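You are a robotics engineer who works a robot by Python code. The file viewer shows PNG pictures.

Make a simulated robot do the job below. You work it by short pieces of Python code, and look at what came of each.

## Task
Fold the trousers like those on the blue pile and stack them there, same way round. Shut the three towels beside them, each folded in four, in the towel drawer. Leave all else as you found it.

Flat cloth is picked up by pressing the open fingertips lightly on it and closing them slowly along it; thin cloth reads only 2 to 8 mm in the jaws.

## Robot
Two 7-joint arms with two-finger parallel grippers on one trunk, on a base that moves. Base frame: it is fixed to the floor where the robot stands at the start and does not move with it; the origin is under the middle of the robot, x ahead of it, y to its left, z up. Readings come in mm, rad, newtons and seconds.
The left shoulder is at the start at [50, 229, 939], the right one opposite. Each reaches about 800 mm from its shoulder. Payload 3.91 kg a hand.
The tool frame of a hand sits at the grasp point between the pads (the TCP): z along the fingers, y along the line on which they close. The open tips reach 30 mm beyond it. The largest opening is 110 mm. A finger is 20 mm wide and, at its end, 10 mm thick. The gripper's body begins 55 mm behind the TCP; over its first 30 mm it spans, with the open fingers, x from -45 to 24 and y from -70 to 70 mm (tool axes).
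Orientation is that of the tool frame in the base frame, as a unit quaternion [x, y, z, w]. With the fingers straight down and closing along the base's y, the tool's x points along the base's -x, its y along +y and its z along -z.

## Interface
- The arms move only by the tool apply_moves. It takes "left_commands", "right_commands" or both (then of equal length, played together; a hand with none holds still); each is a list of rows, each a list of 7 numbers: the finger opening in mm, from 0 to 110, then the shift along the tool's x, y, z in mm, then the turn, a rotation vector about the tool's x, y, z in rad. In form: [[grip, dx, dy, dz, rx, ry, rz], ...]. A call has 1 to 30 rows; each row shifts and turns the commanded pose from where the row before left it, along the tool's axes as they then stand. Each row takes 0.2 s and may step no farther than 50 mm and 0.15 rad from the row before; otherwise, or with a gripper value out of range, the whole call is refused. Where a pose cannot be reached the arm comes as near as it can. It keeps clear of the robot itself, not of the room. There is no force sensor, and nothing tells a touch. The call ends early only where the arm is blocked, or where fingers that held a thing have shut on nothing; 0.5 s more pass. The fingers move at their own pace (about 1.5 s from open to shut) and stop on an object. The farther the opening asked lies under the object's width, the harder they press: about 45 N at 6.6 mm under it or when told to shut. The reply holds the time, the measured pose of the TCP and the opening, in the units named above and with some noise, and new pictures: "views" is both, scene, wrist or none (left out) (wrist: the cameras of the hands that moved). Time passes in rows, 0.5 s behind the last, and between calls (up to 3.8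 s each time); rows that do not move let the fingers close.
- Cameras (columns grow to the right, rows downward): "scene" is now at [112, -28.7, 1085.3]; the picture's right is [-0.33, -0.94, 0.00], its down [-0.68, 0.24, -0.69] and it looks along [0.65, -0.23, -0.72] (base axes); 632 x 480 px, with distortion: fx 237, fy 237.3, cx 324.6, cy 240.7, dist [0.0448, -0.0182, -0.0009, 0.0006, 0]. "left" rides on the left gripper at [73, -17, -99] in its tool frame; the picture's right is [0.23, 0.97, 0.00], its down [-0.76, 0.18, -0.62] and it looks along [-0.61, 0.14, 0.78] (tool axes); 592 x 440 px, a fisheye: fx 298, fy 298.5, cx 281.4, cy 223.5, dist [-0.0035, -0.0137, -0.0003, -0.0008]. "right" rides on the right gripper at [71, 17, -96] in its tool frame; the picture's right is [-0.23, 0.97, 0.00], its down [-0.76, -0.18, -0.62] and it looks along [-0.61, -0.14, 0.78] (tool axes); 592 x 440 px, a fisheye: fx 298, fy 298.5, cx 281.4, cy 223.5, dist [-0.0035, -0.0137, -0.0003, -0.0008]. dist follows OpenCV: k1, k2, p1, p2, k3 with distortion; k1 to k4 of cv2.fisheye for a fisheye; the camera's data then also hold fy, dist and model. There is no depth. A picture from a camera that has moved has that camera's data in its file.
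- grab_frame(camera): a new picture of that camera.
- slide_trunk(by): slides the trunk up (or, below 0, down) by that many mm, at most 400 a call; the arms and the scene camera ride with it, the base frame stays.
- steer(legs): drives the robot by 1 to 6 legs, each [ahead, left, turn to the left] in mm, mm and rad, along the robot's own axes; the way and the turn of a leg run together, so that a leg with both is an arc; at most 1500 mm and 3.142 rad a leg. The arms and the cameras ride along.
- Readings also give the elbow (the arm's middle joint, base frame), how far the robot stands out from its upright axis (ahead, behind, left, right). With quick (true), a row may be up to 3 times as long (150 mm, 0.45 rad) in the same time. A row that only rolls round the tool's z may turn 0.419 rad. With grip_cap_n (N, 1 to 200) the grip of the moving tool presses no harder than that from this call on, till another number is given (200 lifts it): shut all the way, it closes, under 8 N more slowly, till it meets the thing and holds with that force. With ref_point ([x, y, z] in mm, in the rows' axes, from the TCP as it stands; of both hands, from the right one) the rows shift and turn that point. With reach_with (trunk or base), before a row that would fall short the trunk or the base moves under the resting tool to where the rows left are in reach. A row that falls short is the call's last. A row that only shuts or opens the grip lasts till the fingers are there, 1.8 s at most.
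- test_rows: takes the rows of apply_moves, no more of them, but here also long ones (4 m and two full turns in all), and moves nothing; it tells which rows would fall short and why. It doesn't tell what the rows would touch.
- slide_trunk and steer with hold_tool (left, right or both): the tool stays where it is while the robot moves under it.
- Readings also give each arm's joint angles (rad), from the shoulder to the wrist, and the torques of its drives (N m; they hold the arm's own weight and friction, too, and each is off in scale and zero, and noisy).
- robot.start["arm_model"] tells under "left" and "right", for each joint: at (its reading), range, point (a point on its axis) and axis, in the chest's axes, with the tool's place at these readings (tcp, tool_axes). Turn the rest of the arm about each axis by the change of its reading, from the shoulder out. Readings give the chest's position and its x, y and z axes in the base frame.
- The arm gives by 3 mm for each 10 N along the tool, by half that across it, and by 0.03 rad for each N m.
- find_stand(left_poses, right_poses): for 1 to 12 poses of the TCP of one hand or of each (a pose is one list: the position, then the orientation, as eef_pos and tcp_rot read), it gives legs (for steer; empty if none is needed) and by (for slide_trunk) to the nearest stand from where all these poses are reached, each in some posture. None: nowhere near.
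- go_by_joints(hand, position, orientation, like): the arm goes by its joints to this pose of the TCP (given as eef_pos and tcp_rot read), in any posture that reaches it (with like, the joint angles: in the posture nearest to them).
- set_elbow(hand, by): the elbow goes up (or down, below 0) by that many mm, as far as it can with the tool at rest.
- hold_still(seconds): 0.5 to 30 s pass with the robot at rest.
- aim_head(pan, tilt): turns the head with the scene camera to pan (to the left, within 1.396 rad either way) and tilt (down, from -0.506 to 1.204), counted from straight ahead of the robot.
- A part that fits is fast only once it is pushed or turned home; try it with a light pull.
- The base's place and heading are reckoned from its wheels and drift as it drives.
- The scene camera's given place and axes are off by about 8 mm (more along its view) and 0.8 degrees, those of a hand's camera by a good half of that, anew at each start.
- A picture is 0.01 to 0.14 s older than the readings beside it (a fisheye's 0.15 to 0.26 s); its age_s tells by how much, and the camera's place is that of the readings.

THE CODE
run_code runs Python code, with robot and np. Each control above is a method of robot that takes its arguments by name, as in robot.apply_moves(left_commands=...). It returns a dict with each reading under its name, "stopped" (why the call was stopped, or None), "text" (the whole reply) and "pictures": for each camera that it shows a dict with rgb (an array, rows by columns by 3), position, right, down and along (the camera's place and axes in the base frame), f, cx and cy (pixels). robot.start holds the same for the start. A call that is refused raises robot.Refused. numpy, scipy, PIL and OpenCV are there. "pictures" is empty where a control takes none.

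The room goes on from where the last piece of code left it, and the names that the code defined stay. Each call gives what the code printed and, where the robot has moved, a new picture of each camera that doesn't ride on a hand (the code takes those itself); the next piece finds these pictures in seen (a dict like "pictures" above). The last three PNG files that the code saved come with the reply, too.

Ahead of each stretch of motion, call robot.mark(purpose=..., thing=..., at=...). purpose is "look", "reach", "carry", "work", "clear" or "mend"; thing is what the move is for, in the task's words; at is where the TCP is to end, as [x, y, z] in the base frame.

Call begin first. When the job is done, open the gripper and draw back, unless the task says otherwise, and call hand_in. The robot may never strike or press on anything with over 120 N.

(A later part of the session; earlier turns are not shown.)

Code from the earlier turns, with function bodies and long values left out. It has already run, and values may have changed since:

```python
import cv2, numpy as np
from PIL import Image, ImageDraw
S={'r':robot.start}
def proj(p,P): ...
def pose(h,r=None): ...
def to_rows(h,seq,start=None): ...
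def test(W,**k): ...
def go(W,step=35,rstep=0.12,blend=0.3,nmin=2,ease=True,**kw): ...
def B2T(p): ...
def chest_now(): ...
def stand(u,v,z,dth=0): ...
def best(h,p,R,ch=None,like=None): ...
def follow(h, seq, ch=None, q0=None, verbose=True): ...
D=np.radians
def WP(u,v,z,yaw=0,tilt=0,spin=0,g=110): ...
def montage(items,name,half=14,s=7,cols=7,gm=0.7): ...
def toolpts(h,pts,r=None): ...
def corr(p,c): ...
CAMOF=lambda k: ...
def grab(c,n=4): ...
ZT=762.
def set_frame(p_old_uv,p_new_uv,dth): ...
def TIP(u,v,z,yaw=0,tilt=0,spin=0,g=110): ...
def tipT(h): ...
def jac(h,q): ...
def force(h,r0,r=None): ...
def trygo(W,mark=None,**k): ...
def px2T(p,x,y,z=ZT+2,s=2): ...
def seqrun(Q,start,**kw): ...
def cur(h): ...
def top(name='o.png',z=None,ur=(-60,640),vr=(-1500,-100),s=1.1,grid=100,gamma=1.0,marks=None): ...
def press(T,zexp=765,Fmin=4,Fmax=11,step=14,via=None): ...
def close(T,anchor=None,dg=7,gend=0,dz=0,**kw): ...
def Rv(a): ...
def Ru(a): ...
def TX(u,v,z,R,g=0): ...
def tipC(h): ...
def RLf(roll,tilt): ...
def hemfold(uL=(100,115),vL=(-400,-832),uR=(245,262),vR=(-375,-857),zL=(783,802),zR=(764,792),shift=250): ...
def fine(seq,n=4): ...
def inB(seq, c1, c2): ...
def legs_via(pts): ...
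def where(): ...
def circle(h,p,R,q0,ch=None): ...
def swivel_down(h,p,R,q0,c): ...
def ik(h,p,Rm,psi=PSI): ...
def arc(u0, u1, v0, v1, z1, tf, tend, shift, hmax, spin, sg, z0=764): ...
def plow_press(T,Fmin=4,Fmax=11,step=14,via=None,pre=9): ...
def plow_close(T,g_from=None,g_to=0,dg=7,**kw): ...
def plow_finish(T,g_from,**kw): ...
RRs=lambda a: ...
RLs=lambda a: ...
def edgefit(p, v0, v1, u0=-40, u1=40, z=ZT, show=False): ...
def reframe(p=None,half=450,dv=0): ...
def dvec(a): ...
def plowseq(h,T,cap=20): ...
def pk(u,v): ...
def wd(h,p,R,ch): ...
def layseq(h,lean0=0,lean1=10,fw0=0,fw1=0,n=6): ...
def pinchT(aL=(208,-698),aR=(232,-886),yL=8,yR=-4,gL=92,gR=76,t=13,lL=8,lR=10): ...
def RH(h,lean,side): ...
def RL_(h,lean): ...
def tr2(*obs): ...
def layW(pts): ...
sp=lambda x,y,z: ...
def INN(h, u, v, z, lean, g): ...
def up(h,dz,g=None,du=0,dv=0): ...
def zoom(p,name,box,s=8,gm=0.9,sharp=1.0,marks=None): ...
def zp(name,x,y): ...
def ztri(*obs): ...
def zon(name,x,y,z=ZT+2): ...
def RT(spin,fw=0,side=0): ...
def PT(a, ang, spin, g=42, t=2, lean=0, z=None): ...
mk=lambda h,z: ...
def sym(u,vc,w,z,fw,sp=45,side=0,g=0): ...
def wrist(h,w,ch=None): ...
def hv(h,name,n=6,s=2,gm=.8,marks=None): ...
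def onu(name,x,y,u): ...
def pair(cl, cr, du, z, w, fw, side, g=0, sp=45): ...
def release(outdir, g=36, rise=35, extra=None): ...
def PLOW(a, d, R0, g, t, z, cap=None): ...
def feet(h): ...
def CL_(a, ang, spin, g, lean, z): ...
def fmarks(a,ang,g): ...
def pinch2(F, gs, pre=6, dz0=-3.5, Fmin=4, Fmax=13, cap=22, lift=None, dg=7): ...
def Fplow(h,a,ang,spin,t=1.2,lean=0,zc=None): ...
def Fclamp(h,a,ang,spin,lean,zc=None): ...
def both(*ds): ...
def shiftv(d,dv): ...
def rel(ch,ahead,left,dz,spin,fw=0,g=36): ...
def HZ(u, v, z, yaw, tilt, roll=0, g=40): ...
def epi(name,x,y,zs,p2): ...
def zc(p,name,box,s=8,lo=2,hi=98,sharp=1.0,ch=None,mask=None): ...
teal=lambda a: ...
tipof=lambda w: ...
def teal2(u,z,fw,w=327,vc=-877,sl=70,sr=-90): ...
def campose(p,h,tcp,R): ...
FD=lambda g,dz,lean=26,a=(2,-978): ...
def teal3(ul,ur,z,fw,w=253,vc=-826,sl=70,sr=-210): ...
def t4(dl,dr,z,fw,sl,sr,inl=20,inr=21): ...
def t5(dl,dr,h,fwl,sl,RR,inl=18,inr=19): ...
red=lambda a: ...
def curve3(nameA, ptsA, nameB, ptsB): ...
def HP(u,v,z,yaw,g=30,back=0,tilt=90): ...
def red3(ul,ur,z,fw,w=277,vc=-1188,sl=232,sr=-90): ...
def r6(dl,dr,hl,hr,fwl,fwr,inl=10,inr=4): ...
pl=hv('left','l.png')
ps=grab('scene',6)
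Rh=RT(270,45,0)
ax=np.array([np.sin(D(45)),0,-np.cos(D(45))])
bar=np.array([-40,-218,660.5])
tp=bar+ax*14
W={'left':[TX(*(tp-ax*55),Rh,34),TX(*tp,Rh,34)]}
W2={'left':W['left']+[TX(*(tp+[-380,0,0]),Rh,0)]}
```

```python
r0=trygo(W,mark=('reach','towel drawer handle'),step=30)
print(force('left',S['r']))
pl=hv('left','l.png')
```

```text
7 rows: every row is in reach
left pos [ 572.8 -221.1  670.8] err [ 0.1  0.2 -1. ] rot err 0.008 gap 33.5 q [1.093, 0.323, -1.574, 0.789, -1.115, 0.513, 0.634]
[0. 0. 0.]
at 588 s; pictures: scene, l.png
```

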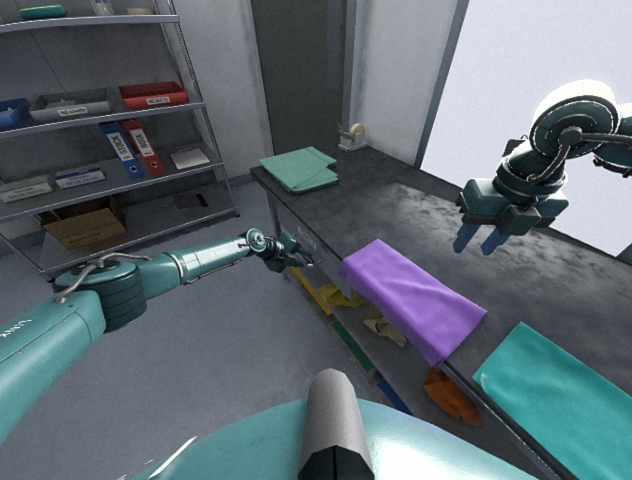

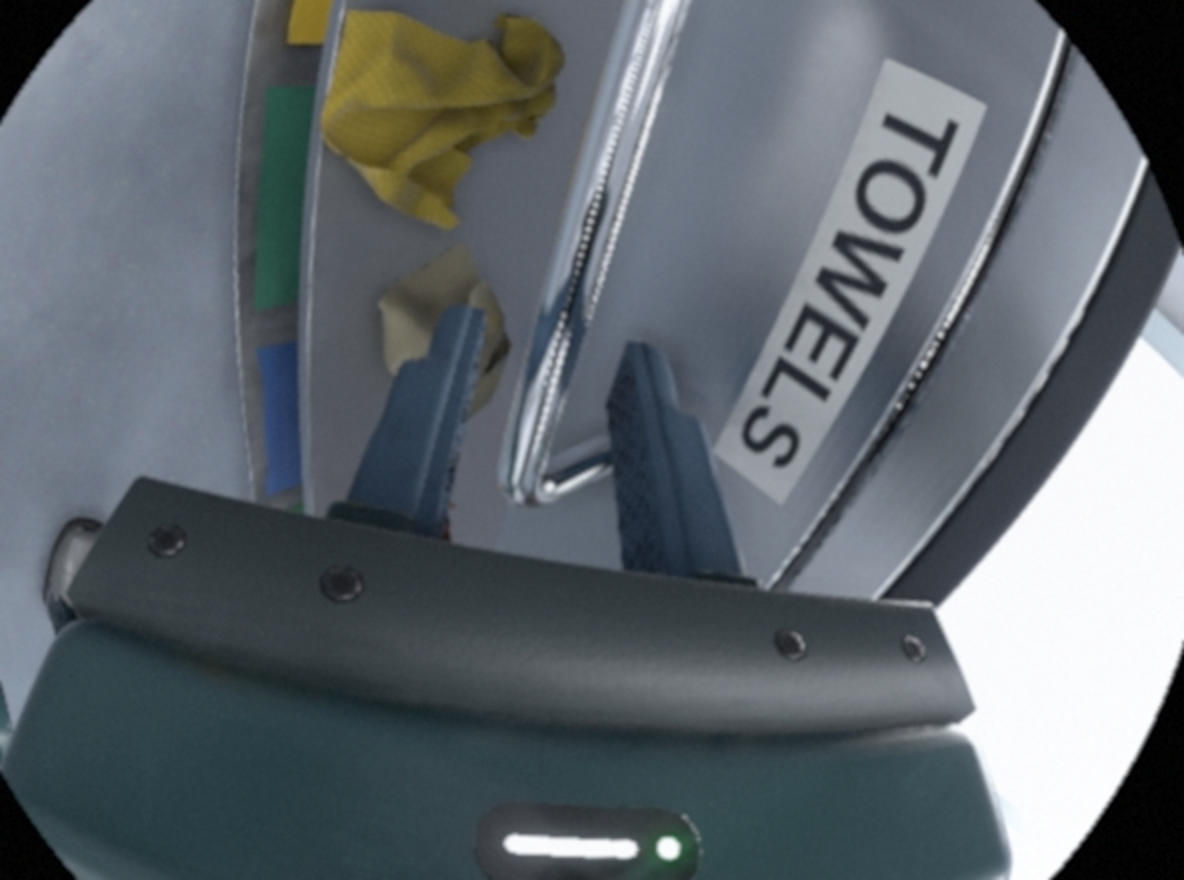

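```python
robot.mark(purpose='work',thing='open the towel drawer',at=[float(x) for x in TX(*(tp+[-200,0,0]),Rh)[0]])
rA=S['r']
r=seqrun({'left':[TX(*tp,Rh,0)]},{'left':cur('left')},grip_cap_n=45)
print(r['left_finger_gap'],force('left',rA),tipC('left'))
if 5<r['left_finger_gap']<16:
    r=go({'left':[TX(*(tp+[-200,0,0]),Rh,0)]},step=22)
    print(tipC('left'),r['left_joint torques'],rA['left_joint torques'])
pl=hv('left','l.png'); ps=grab('scene',6); zoom(ps,'s.png',(170,170,420,400),4)
```

```text
11.7 [ 0.6 -0.5  0.3] [ -29.9 -217.9  649.7]
left pos [ 379.1 -175.8  670.3] err [ 1.3  0.6 -1.5] rot err 0.011 gap 11.7 q [0.946, 0.937, -1.527, 1.388, -1.077, 0.429, 0.501]
[-228.8 -217.   649.3] [10.68, 5.03, 6.27, 1.88, 0.34, 0.31, -0.11] [17.62, 1.4, 4.78, 1.73, 0.18, -0.58, -0.02]
at 591 s; pictures: scene, l.png, s.png
```

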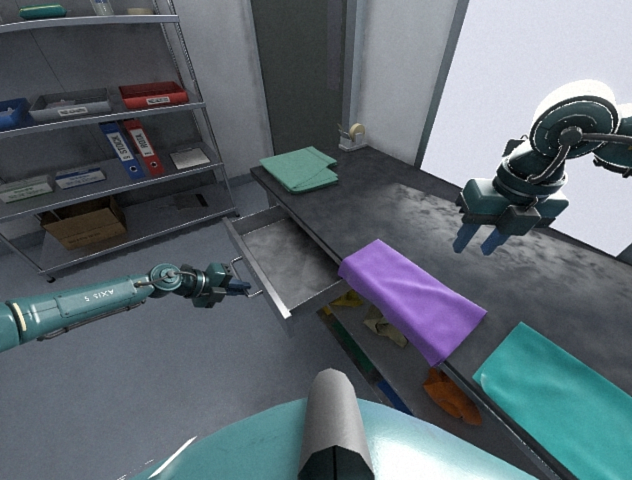

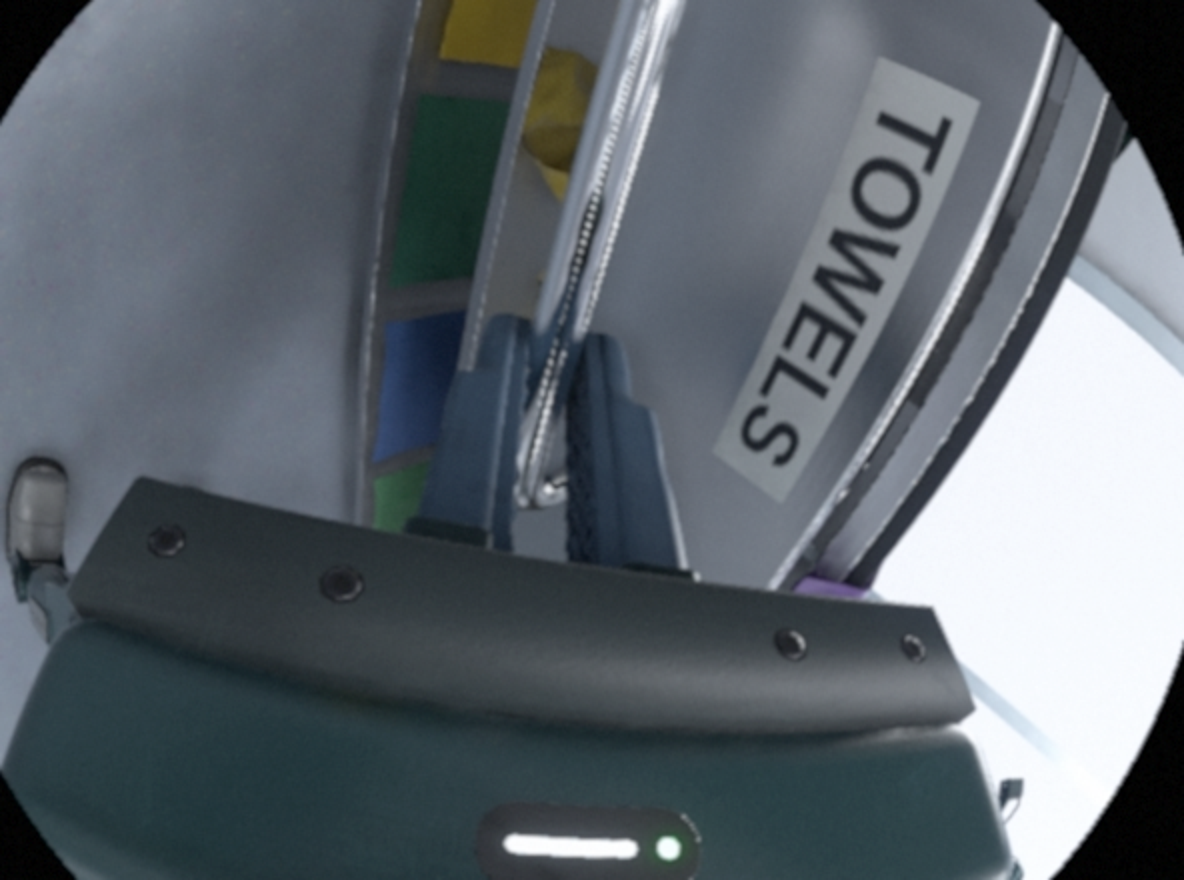

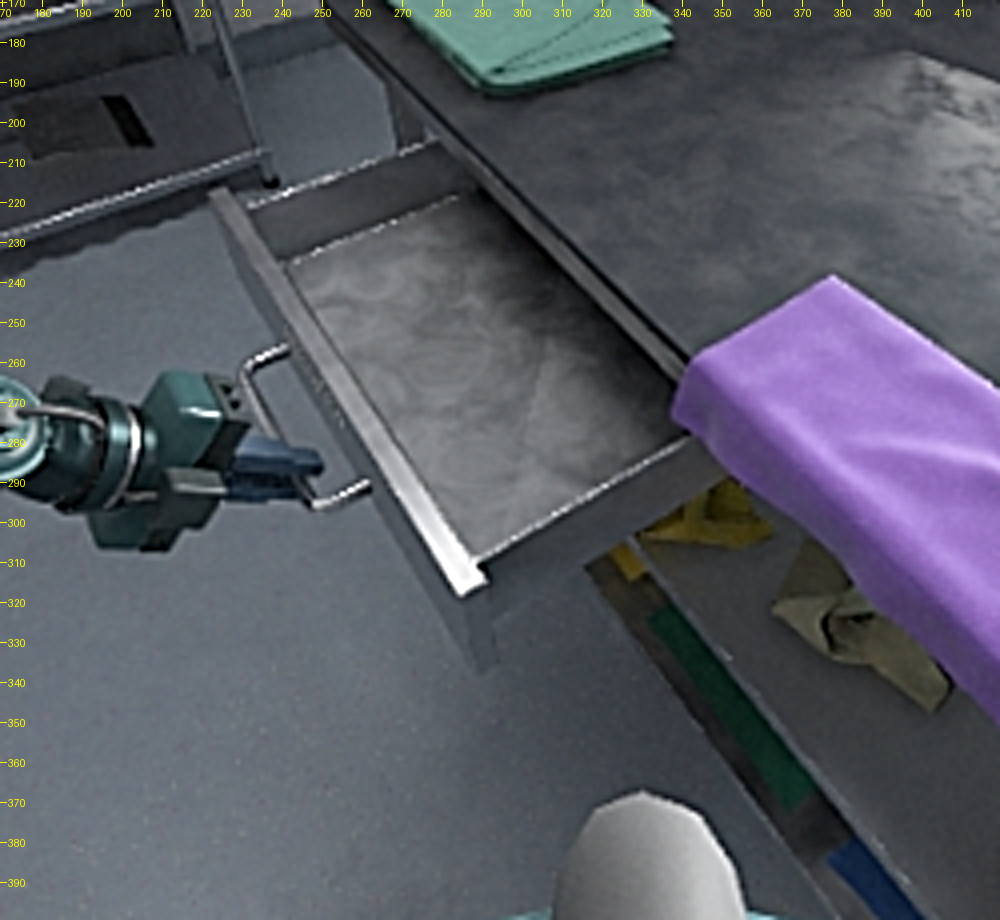

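```python
robot.mark(purpose='work',thing='open the towel drawer',at=[float(x) for x in TX(*(tp+[-340,0,0]),Rh)[0]])
TRV=200
for d in (260,280,298,314,330,346,360):
    r=go({'left':[TX(*(tp+[-d,0,0]),Rh,0)]},step=20,nmin=1,ease=False,verbose=False,grip_cap_n=25)
    t=tipC('left'); lag=t[0]-(tp[0]-d); print(d,t,'lag %.1f'%lag,r['left_finger_gap'],r['left_joint torques'])
    TRV=d
    if lag>3.2 or r['stopped']: break
pl=hv('left','l.png'); ps=grab('scene',6); zoom(ps,'s.png',(120,170,400,400),4)
```

```text
260 [-289.2 -216.6  649.3] lag 0.9 11.7 [9.34, 6.66, 5.67, 2.38, 0.42, 0.26, -0.01]
280 [-308.5 -216.6  649.4] lag 1.6 11.7 [8.97, 7.38, 6.02, 2.78, 0.64, 0.71, -0.03]
298 [-327.9 -216.6  649.2] lag 0.2 11.7 [9.51, 7.1, 5.79, 3.24, 0.5, 0.64, 0.05]
314 [-343.2 -216.5  649.2] lag 0.9 11.7 [8.74, 7.95, 6.36, 2.55, 0.67, 0.65, 0.0]
330 [-350.3 -216.6  649.3] lag 9.8 11.7 [5.29, 14.02, 2.93, -0.53, -0.41, 1.18, -0.02]
at 595 s; pictures: scene, l.png, s.png
```

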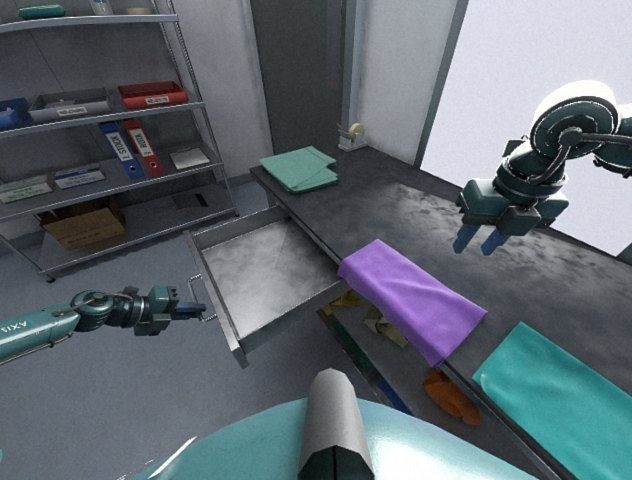

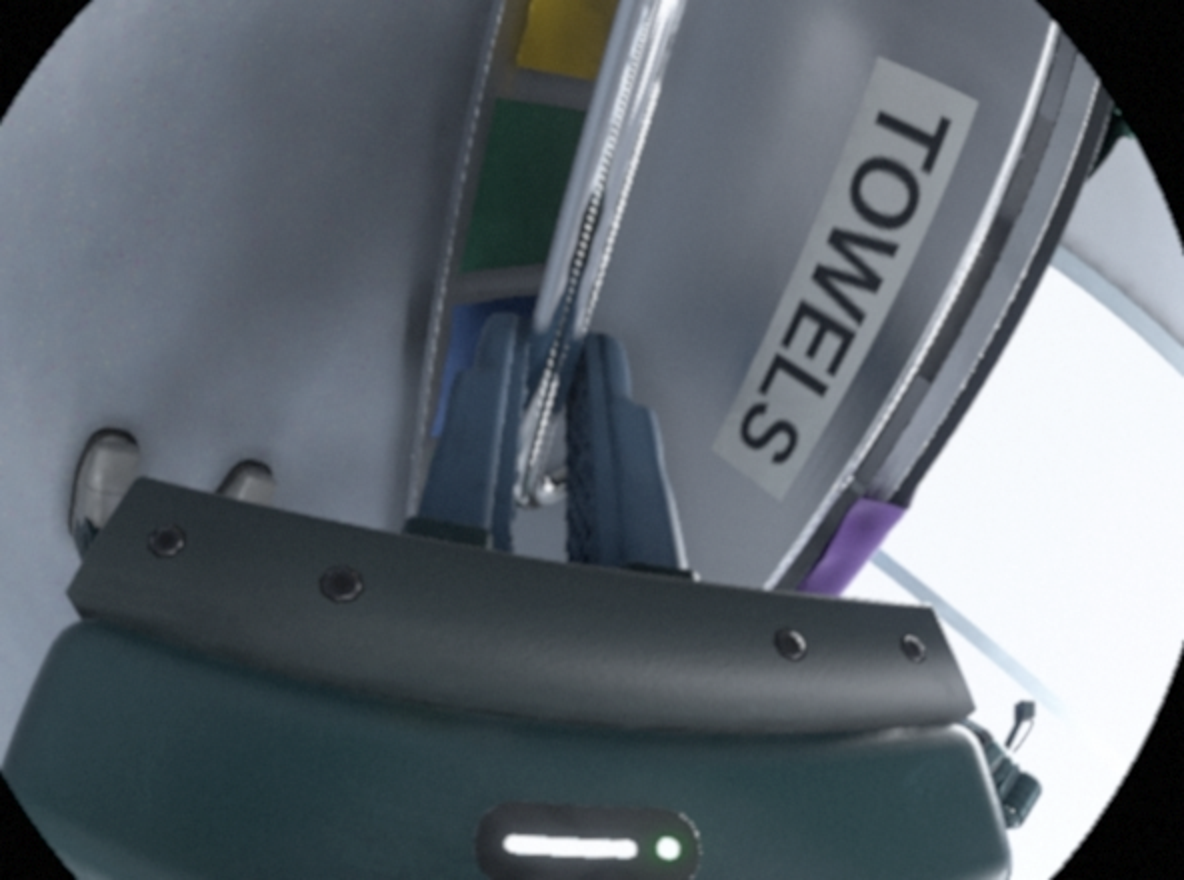

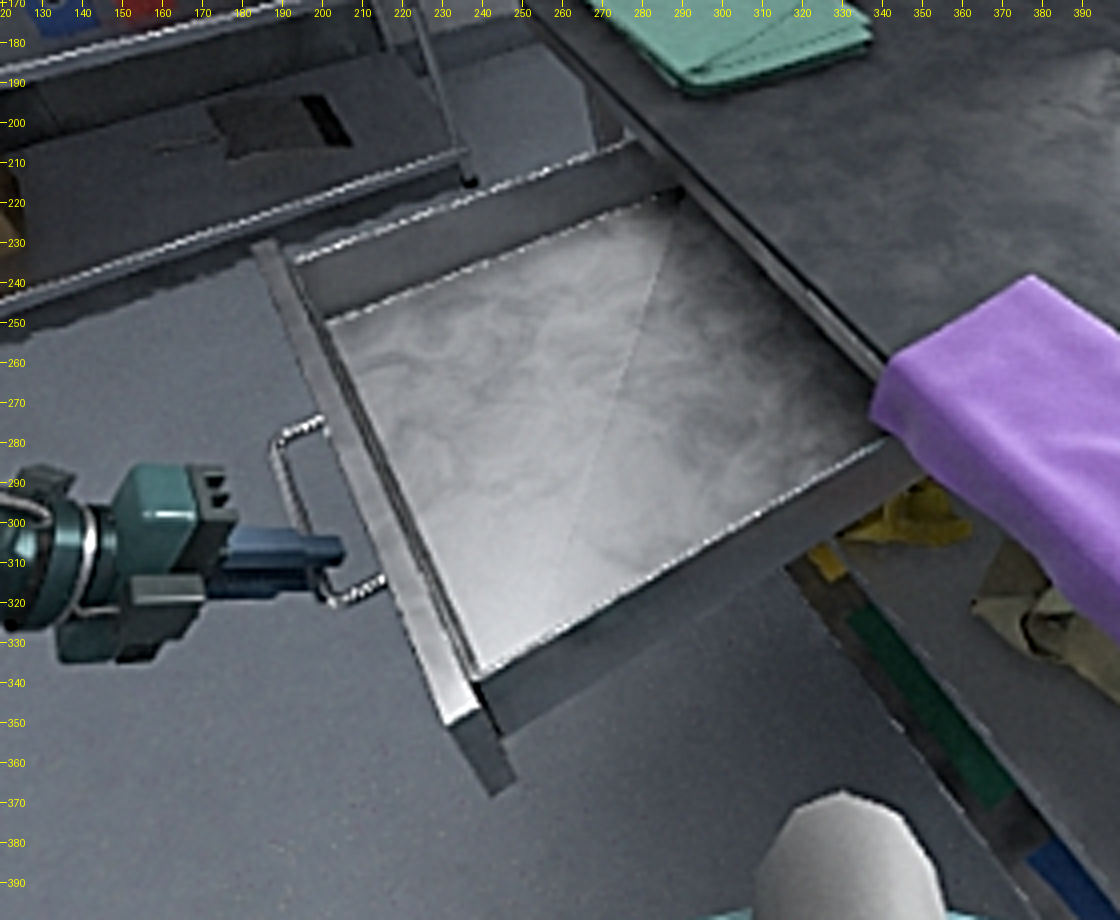

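```python
print('front top corners',onu('s.png',445,725,-320),onu('s.png',252,245,-320),'bottom',onu('s.png',494,797,-320))
print('thickness',zon('s.png',478,705,724),zon('s.png',274,240,724))
for u in (-301,):
    print('wall tops',onu('s.png',478,680,u),onu('s.png',296,262,u),'floor corner far',onu('s.png',327,325,u),'right wall bottom',onu('s.png',502,738,u))
for z in (700,710,720): print(z,zon('s.png',478,680,z),zon('s.png',880,443,z),zon('s.png',296,262,z),zon('s.png',635,143,z))
for z in (630,640,650): print(z,zon('s.png',327,325,z),zon('s.png',683,187,z))
print(S['r']['text'])
```

```text
front top corners [-320.  -394.2  703. ] [-320.    74.4  710.3] bottom [-320.  -380.9  571.3]
thickness [-301.2 -406.   724. ] [-303.3   50.5  724. ]
wall tops [-301.  -325.6  610.1] [-301.   234.2  567.6] floor corner far [-301.   200.9  503.2] right wall bottom [-301.  -376.   622.6]
700 [-297.6 -379.1  700. ] [ -17.  -377.3  700. ] [-296.3   46.5  700. ] [  9.3  43.9 700. ]
710 [-297.2 -385.   710. ] [ -22.1 -383.3  710. ] [-296.    32.3  710. ] [  3.7  29.8 710. ]
720 [-296.9 -391.   720. ] [ -27.1 -389.2  720. ] [-295.6   18.1  720. ] [ -1.9  15.6 720. ]
630 [-296.9   43.2  630. ] [ 52.5  42.6 630. ]
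640 [-296.6   30.8  640. ] [ 46.9  30.2 640. ]
650 [-296.3   18.3  650. ] [ 41.2  17.8 650. ]
time: 594.9
left_eef_pos: [260.7, -148.1, 670.2]
left_tcp_rot: [0.721, 0.573, 0.244, 0.304]
left_finger_gap: 11.7
left_joint angles: [0.693, 1.206, -1.321, 1.47, -0.791, 0.525, 0.098]
left_joint torques: [5.29, 14.02, 2.93, -0.53, -0.41, 1.18, -0.02]
left_elbow: [-88.1, -237.0, 976.1]
right_eef_pos: [631.4, -616.4, 948.8]
right_tcp_rot: [0.947, 0.314, 0.063, -0.027]
right_finger_gap: 36.3
right_joint angles: [1.869, 1.07, -1.696, 2.068, -1.497, 1.546, 1.086]
right_joint torques: [10.25, -1.38, 5.65, -1.28, -0.11, -0.15, 0.07]
right_elbow: [639.1, -933.1, 1117.9]
left joints allow a turn about the tool's z of: [3.316, -3.665]
trunk travel left (down, up): [-290.0, 213.0]
robot x, y, heading: [152.7, -708.9, 0.73]
stands out: [500.0, 300.0, 570.0, 560.0]
chest position: [154.7, -708.0, 1071.8]
chest axes: [[0.7426, 0.6697, -0.0013], [-0.6697, 0.7426, 0.0004], [0.0012, 0.0006, 1.0]]
head pan, tilt: [-0.002, 0.749]
at 595 s; pictures: none, as the robot has not moved
```

```python
pr=hv('right','r.png'); zoom(ps,'s.png',(330,230,520,400),6)
```

```text
at 595 s; pictures: r.png, s.png
```

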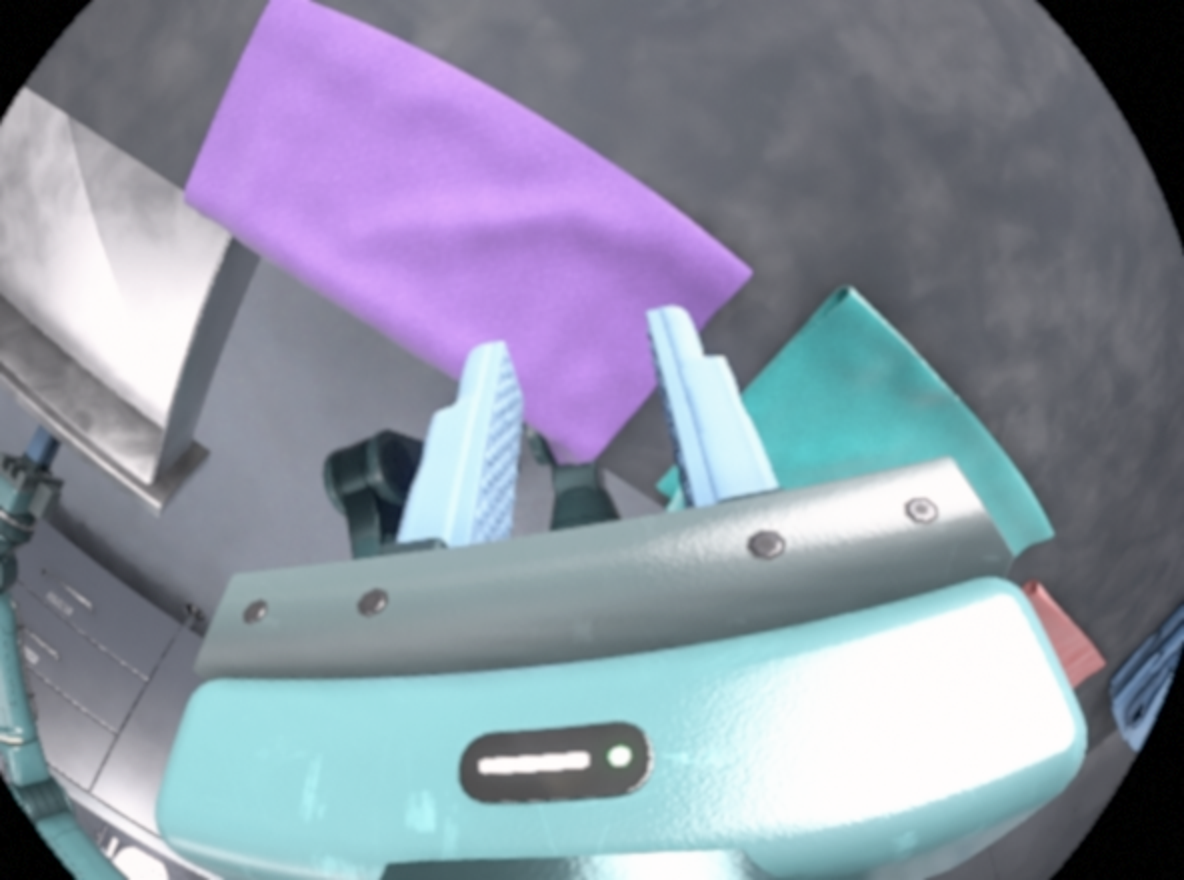

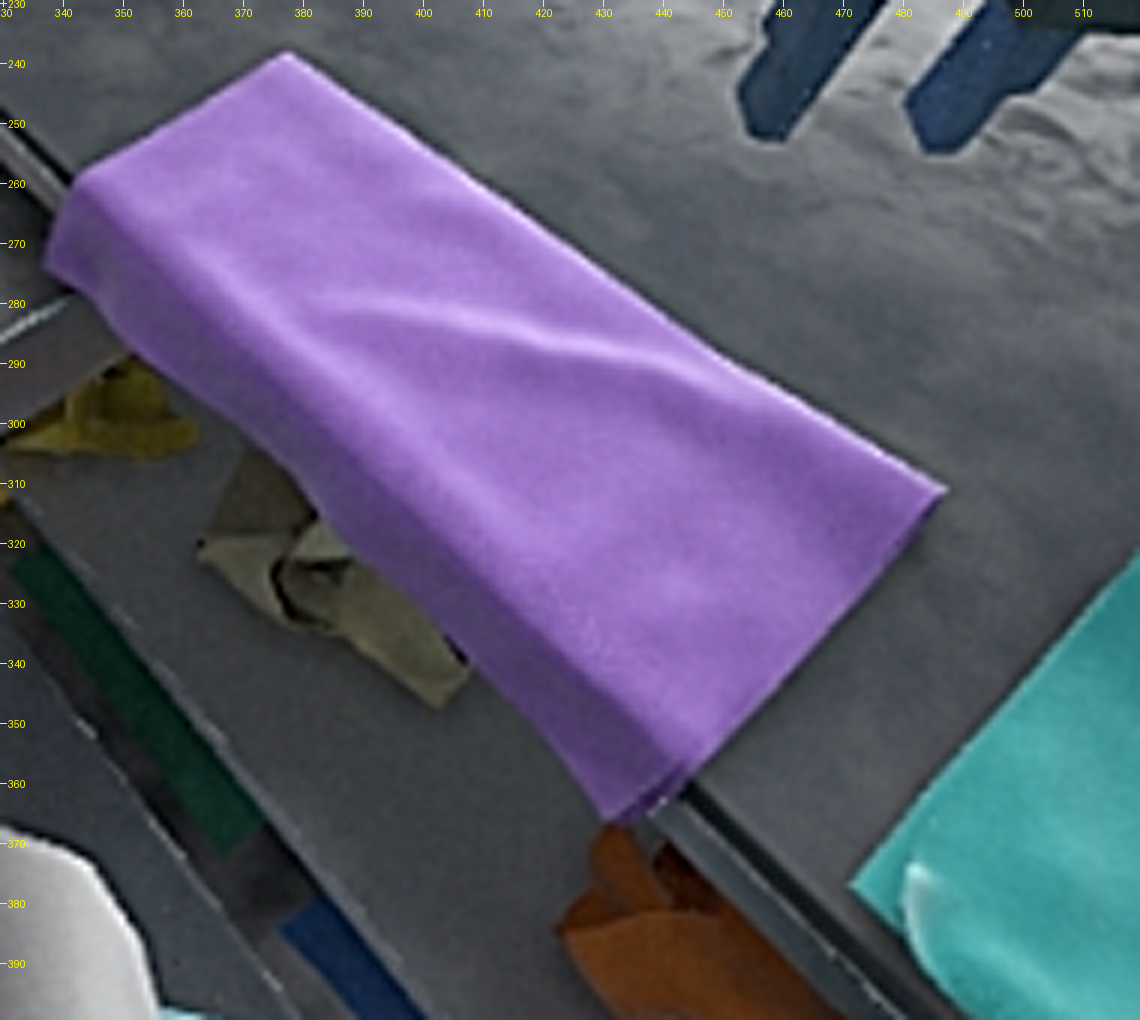

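```python
zoom(ps,'s.png',(415,340,465,380),22); zoom(pr,'r.png',(255,200,325,255),16)
```

```text
at 595 s; pictures: s.png, r.png
```

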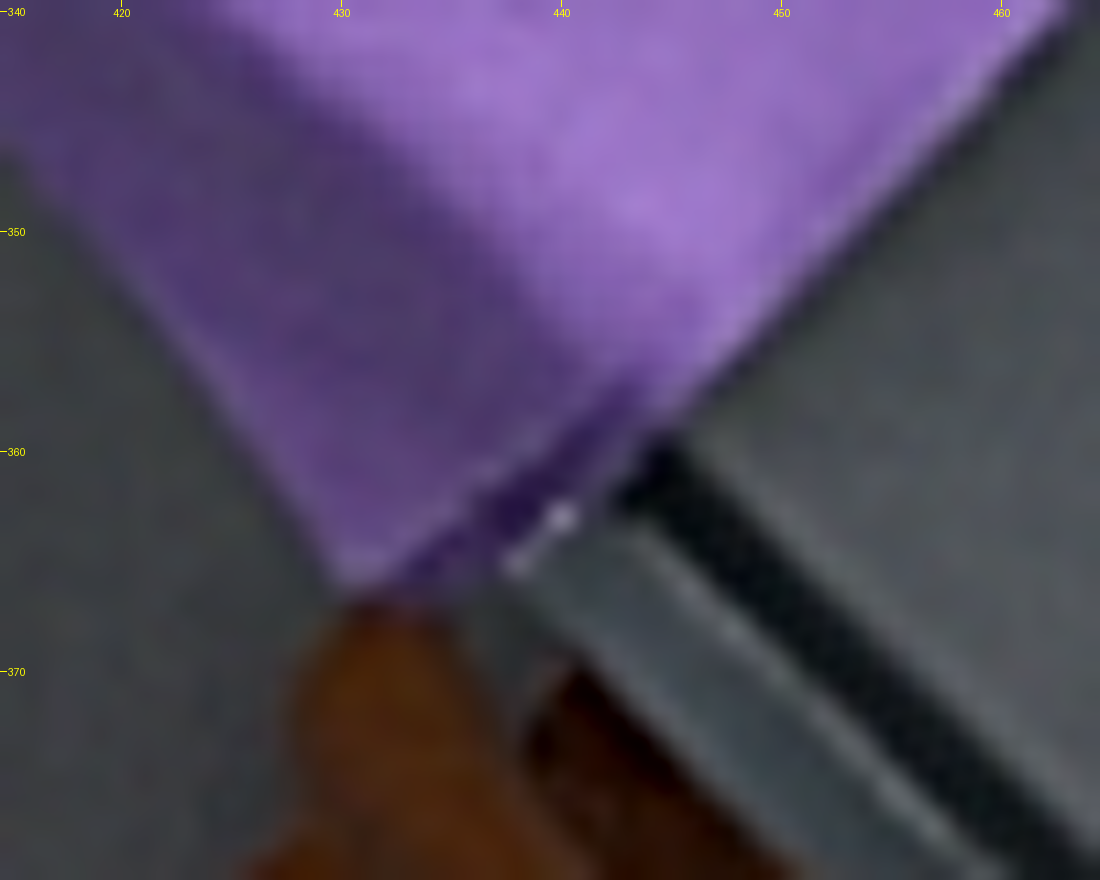

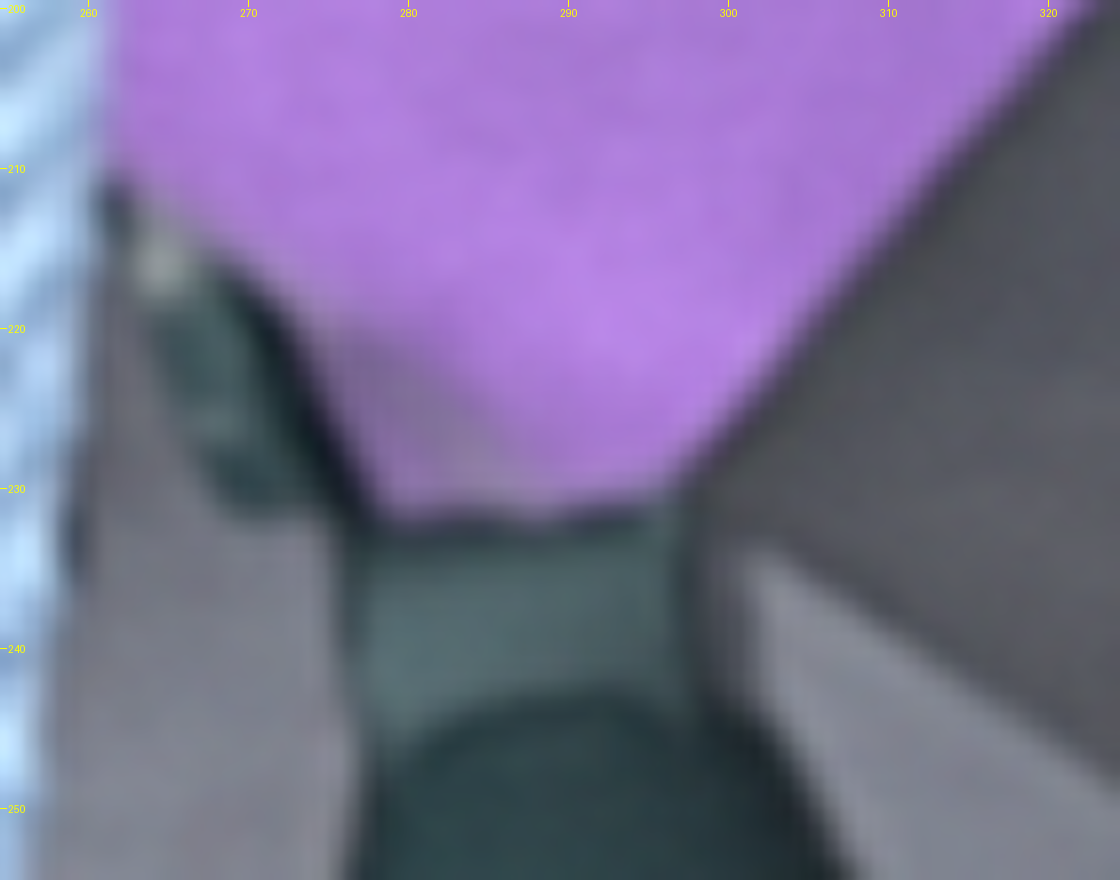

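```python
print('top tip',ztri(('s.png',335,597),('r.png',380,522)))
print('at edge',ztri(('s.png',690,400),('r.png',700,470)))
for u in (-10,-15,-20,-25): print(u,onu('s.png',420,615,u),onu('s.png',335,597,u))
print('edge',zon('s.png',690,440,ZT),zon('s.png',1100,830,ZT),zon('r.png',760,540,ZT),zon('r.png',1110,790,ZT))
zoom(ps,'s.png',(330,230,520,400),6); hv('right','r.png')
print('fold end',ztri(('s.png',946,489),('r.png',752,271)),'fold left end',ztri(('s.png',288,52),('r.png',285,-8)), zon('s.png',288,52))
print('teal',zon('s.png',850,885),zon('r.png',848,287))
```

```text
top tip (array([ -25.8, -656.3,  747.7]), [[-0.0, -0.0], [0.0, 0.0]])
at edge (array([   1.6, -665.3,  765.8]), [[0.7, 0.3], [-0.9, -0.3]])
-10 [ -10.  -660.1  727.3] [ -10.  -654.5  718.4]
-15 [ -15.  -660.6  736.5] [ -15.  -655.1  727.7]
-20 [ -20.  -661.1  745.6] [ -20.  -655.7  737. ]
-25 [ -25.  -661.6  754.7] [ -25.  -656.3  746.3]
edge [ 6.00e-01 -6.66e+02  7.62e+02] [   1.2 -701.2  762. ] [  -2.  -675.2  762. ] [  -3.5 -710.9  762. ]
fold end (array([ 140.4, -656.5,  779.8]), [[-0.0, -0.0], [0.0, 0.0]]) fold left end (array([ 127.6, -365.5,  764.7]), [[1.1, 1.5], [-4.4, -1.3]]) [ 130.2 -358.5  764. ]
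teal [   9.6 -707.3  764. ] [ 170.2 -710.1  764. ]
at 595 s; pictures: s.png, r.png
```

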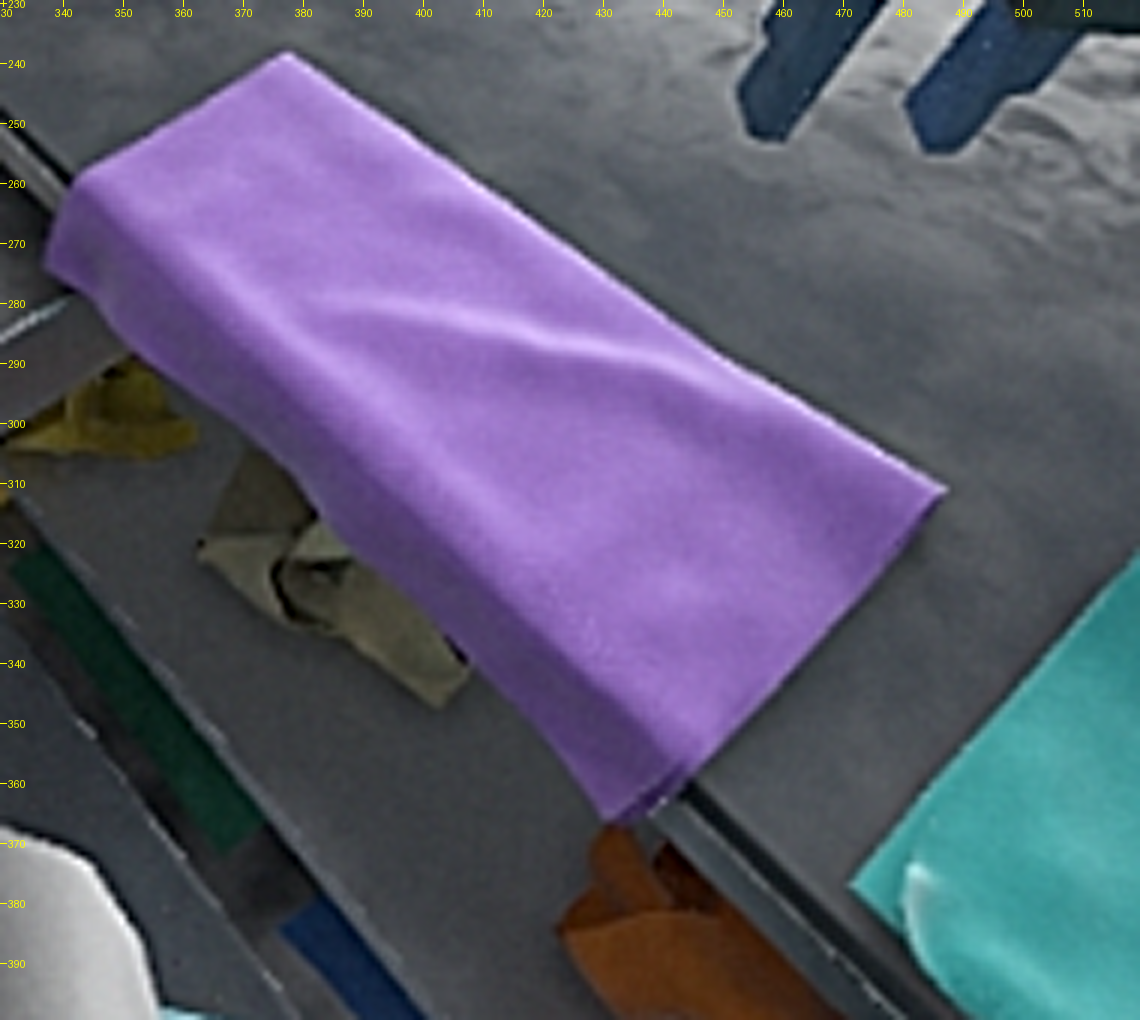

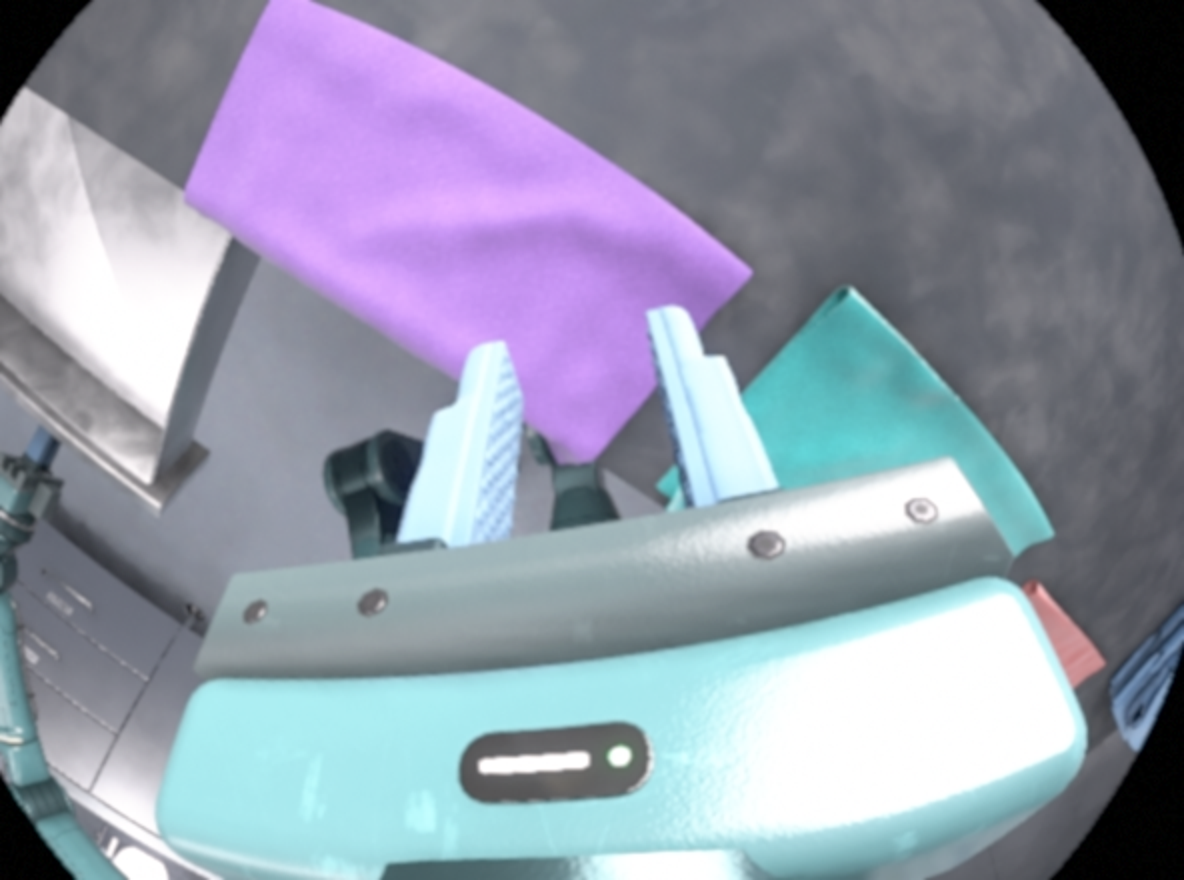

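```python
def boxpts(c,ax,hs):
    import itertools
    return np.array([np.array(c)+sum(s*h*np.array(a) for s,h,a in zip(sg,hs,ax)) for sg in itertools.product((-1,1),repeat=3)])
E_=[(i,j) for i in range(8) for j in range(i+1,8) if bin(i^j).count('1')==1]
def handboxes(h,g=0,cam=(21,21,12)):
    s=-1 if h=='left' else 1; I=np.eye(3)
    c=np.array([73,-17,-99.]) if h=='left' else np.array([71,17,-96.])
    al=np.array([-.61,-s*.14,.78]); rt=np.array([-s*.23,.97,0]); dn=np.cross(al,rt)
    B=[boxpts([-10.5,0,-70],I,(34.5,70,15)),boxpts(c-al*cam[2],(rt,dn,al),cam)]
    for k in (-1,1):
        B.append(boxpts([0,k*(g/2+5),15],I,(10,5,15))); B.append(boxpts([0,k*(g/2+10),-27],I,(11,10,28)))
    return B
def overlay(p,name,box,s,hands):
    zoom(p,name,box,s); im=Image.open(name); d=ImageDraw.Draw(im)
    for h in hands:
        P,R=pose(h)
        for b in handboxes(h,S['r'][h+'_finger_gap']):
            uv=(proj(p,P+R.apply(b))+.5-np.array(box[:2]))*s
            for i,j in E_: d.line([*uv[i],*uv[j]],fill=(255,60,60))
    im.save(name)
overlay(ps,'a.png',(90,265,225,360),8,['left']); overlay(ps,'b.png',(440,90,632,265),6,['right'])
```

```text
at 595 s; pictures: a.png, b.png
```

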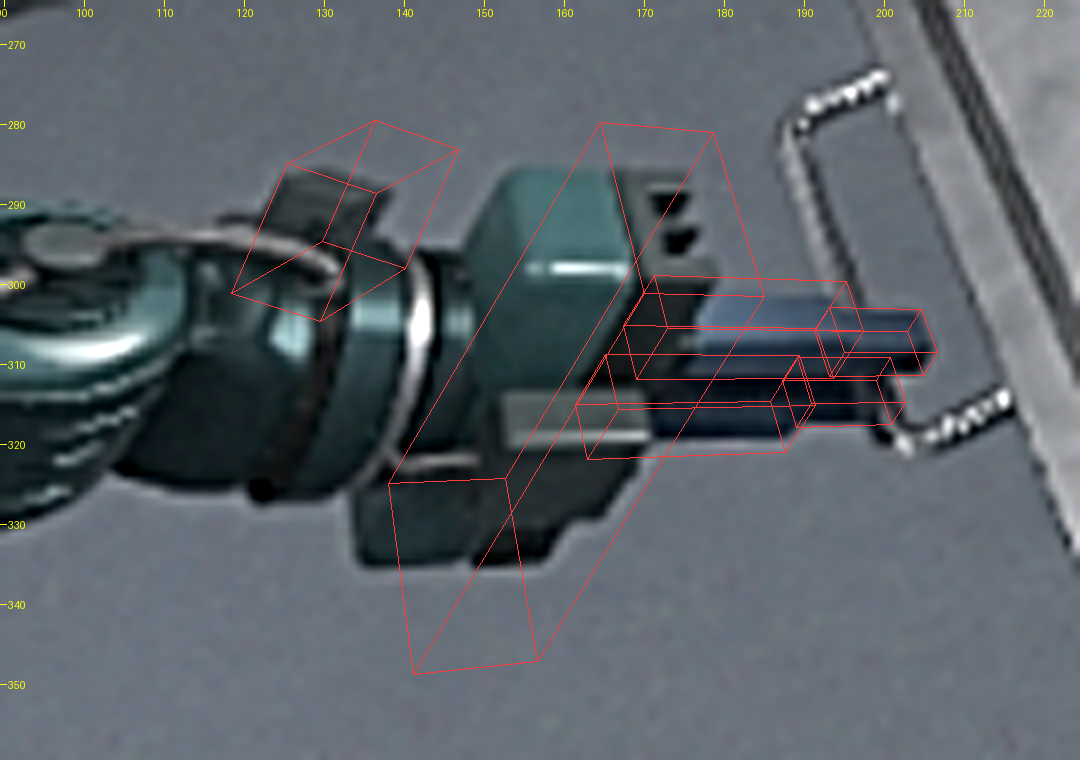

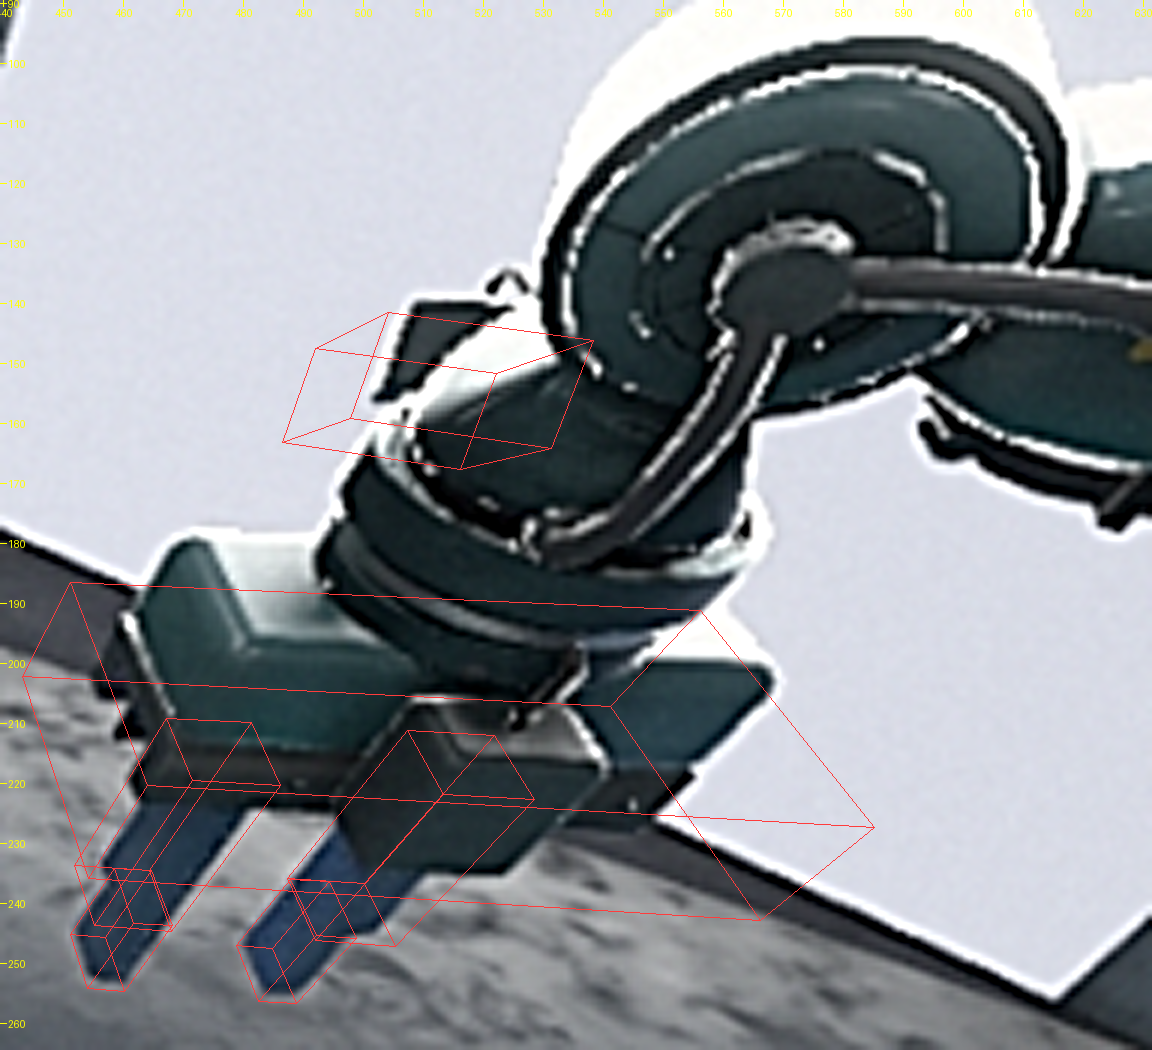

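```python
def chk(seqs,c2,label=''):
    c1=chest_now()
    Q={h:inB(s,c1,c2) for h,s in seqs.items()}
    try:
        r=robot.test_rows(**{h+'_commands':to_rows(h,q) for h,q in Q.items()}); print(label,r['text'][:700])
    except robot.Refused as e: print(label,'refused',e)
cP=stand(-335,-985,1072,D(55))
def FLp(g,back=0,L=55,a=(-8,-645),z=762,ang=205):
    p,R,g=CL_(a,ang,ang-90,g,L,z); return (p-R.apply([0,0,back]),R,g)
FRp=Fplow('right',(126,-642),-45,-135,t=2.4)
for nm,w in (('pre',FLp(44,70)),('grip',FLp(0))): print(nm,best('left',w[0],w[1],cP))
w=FRp(40,0); print(best('right',w[0],w[1],cP))
L1=TX(-8,-640,900,RT(115)); R1=TX(126,-640,900,RT(-135))
L2=TX(-8,-560,1070,RT(115)); R2=TX(126,-560,1070,RT(-150))
for w in (L1,L2): print('L',best('left',w[0],w[1],cP))
for w in (R1,R2): print('R',best('right',w[0],w[1],cP))
chk({'left':[TX(-150,-600,880,RT(190,30,0),44),FLp(44,70),FLp(44),FLp(0),L1],'right':[FRp(40,120),FRp(40,60),FRp(40,0),FRp(0,0),R1]},cP,'pick')
```

```text
pre d 312 | m -0.08 q [-0.21 -0.19 -0.58  2.2   2.94  1.16 -1.7 ] el [   4.  159. -299.] | m -1.00 q [-0.21 -0.19 -0.58  2.2  -0.2  -1.16  1.44] el [   4.  159. -299.]
grip d 382 | m -0.07 q [ 1.88 -0.19 -2.55  1.92 -2.93  0.97  0.95] el [343. 161.  77.] | m -1.00 q [ 0.02 -0.19 -0.59  1.92 -0.17 -1.08  1.57] el [  71.  160. -302.]
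d 498 | m 0.72 q [ 1.54  0.62 -1.81  1.37 -1.52  1.29  0.92] el [ 314. -392.  -12.] | m -1.00 q [ 2.07 -0.02 -3.1   1.37 -3.12 -0.69 -2.95] el [ 332. -221.  130.]
L d 518 | m 0.40 q [ 1.71 -0.   -1.61  1.25 -1.43  1.58 -0.84] el [357. 209.  43.] | m -1.00 q [ 1.19 -0.2  -0.83  1.25  0.84 -2.13  2.13] el [ 334.  153. -100.]
L d 589 | m 0.26 q [ 2.12 -0.14 -1.94  0.67 -0.9   1.75 -1.33] el [313. 167. 153.] | m -1.00 q [ 1.75 -0.21 -0.85  0.67  1.11 -2.12  1.85] el [343. 151.  68.]
R d 502 | m 0.57 q [ 1.92  0.52 -1.99  1.35 -1.22  1.41  0.91] el [ 314. -366.   88.] | m -1.00 q [ 2.33 -0.04 -3.04  1.35  3.09 -0.98 -2.83] el [ 289. -213.  198.]
R d 611 | m 0.16 q [ 2.02 -0.09 -2.4   0.21 -0.65  1.85  0.67] el [ 334. -189.  120.] | m -1.00 q [ 2.04 -0.13 -2.92  0.21  3.   -1.83 -2.52] el [ 332. -183.  123.]
pick left hand would fall short: row 2, 3, 4 (row 2: joint 5 at its end (1 is at the shoulder); short by 18.0 mm and 0.175 rad; another posture of the arm reaches the last pose; with reach_with the robot looks for a place from which the rows are in reach)
at 595 s; pictures: scene
```

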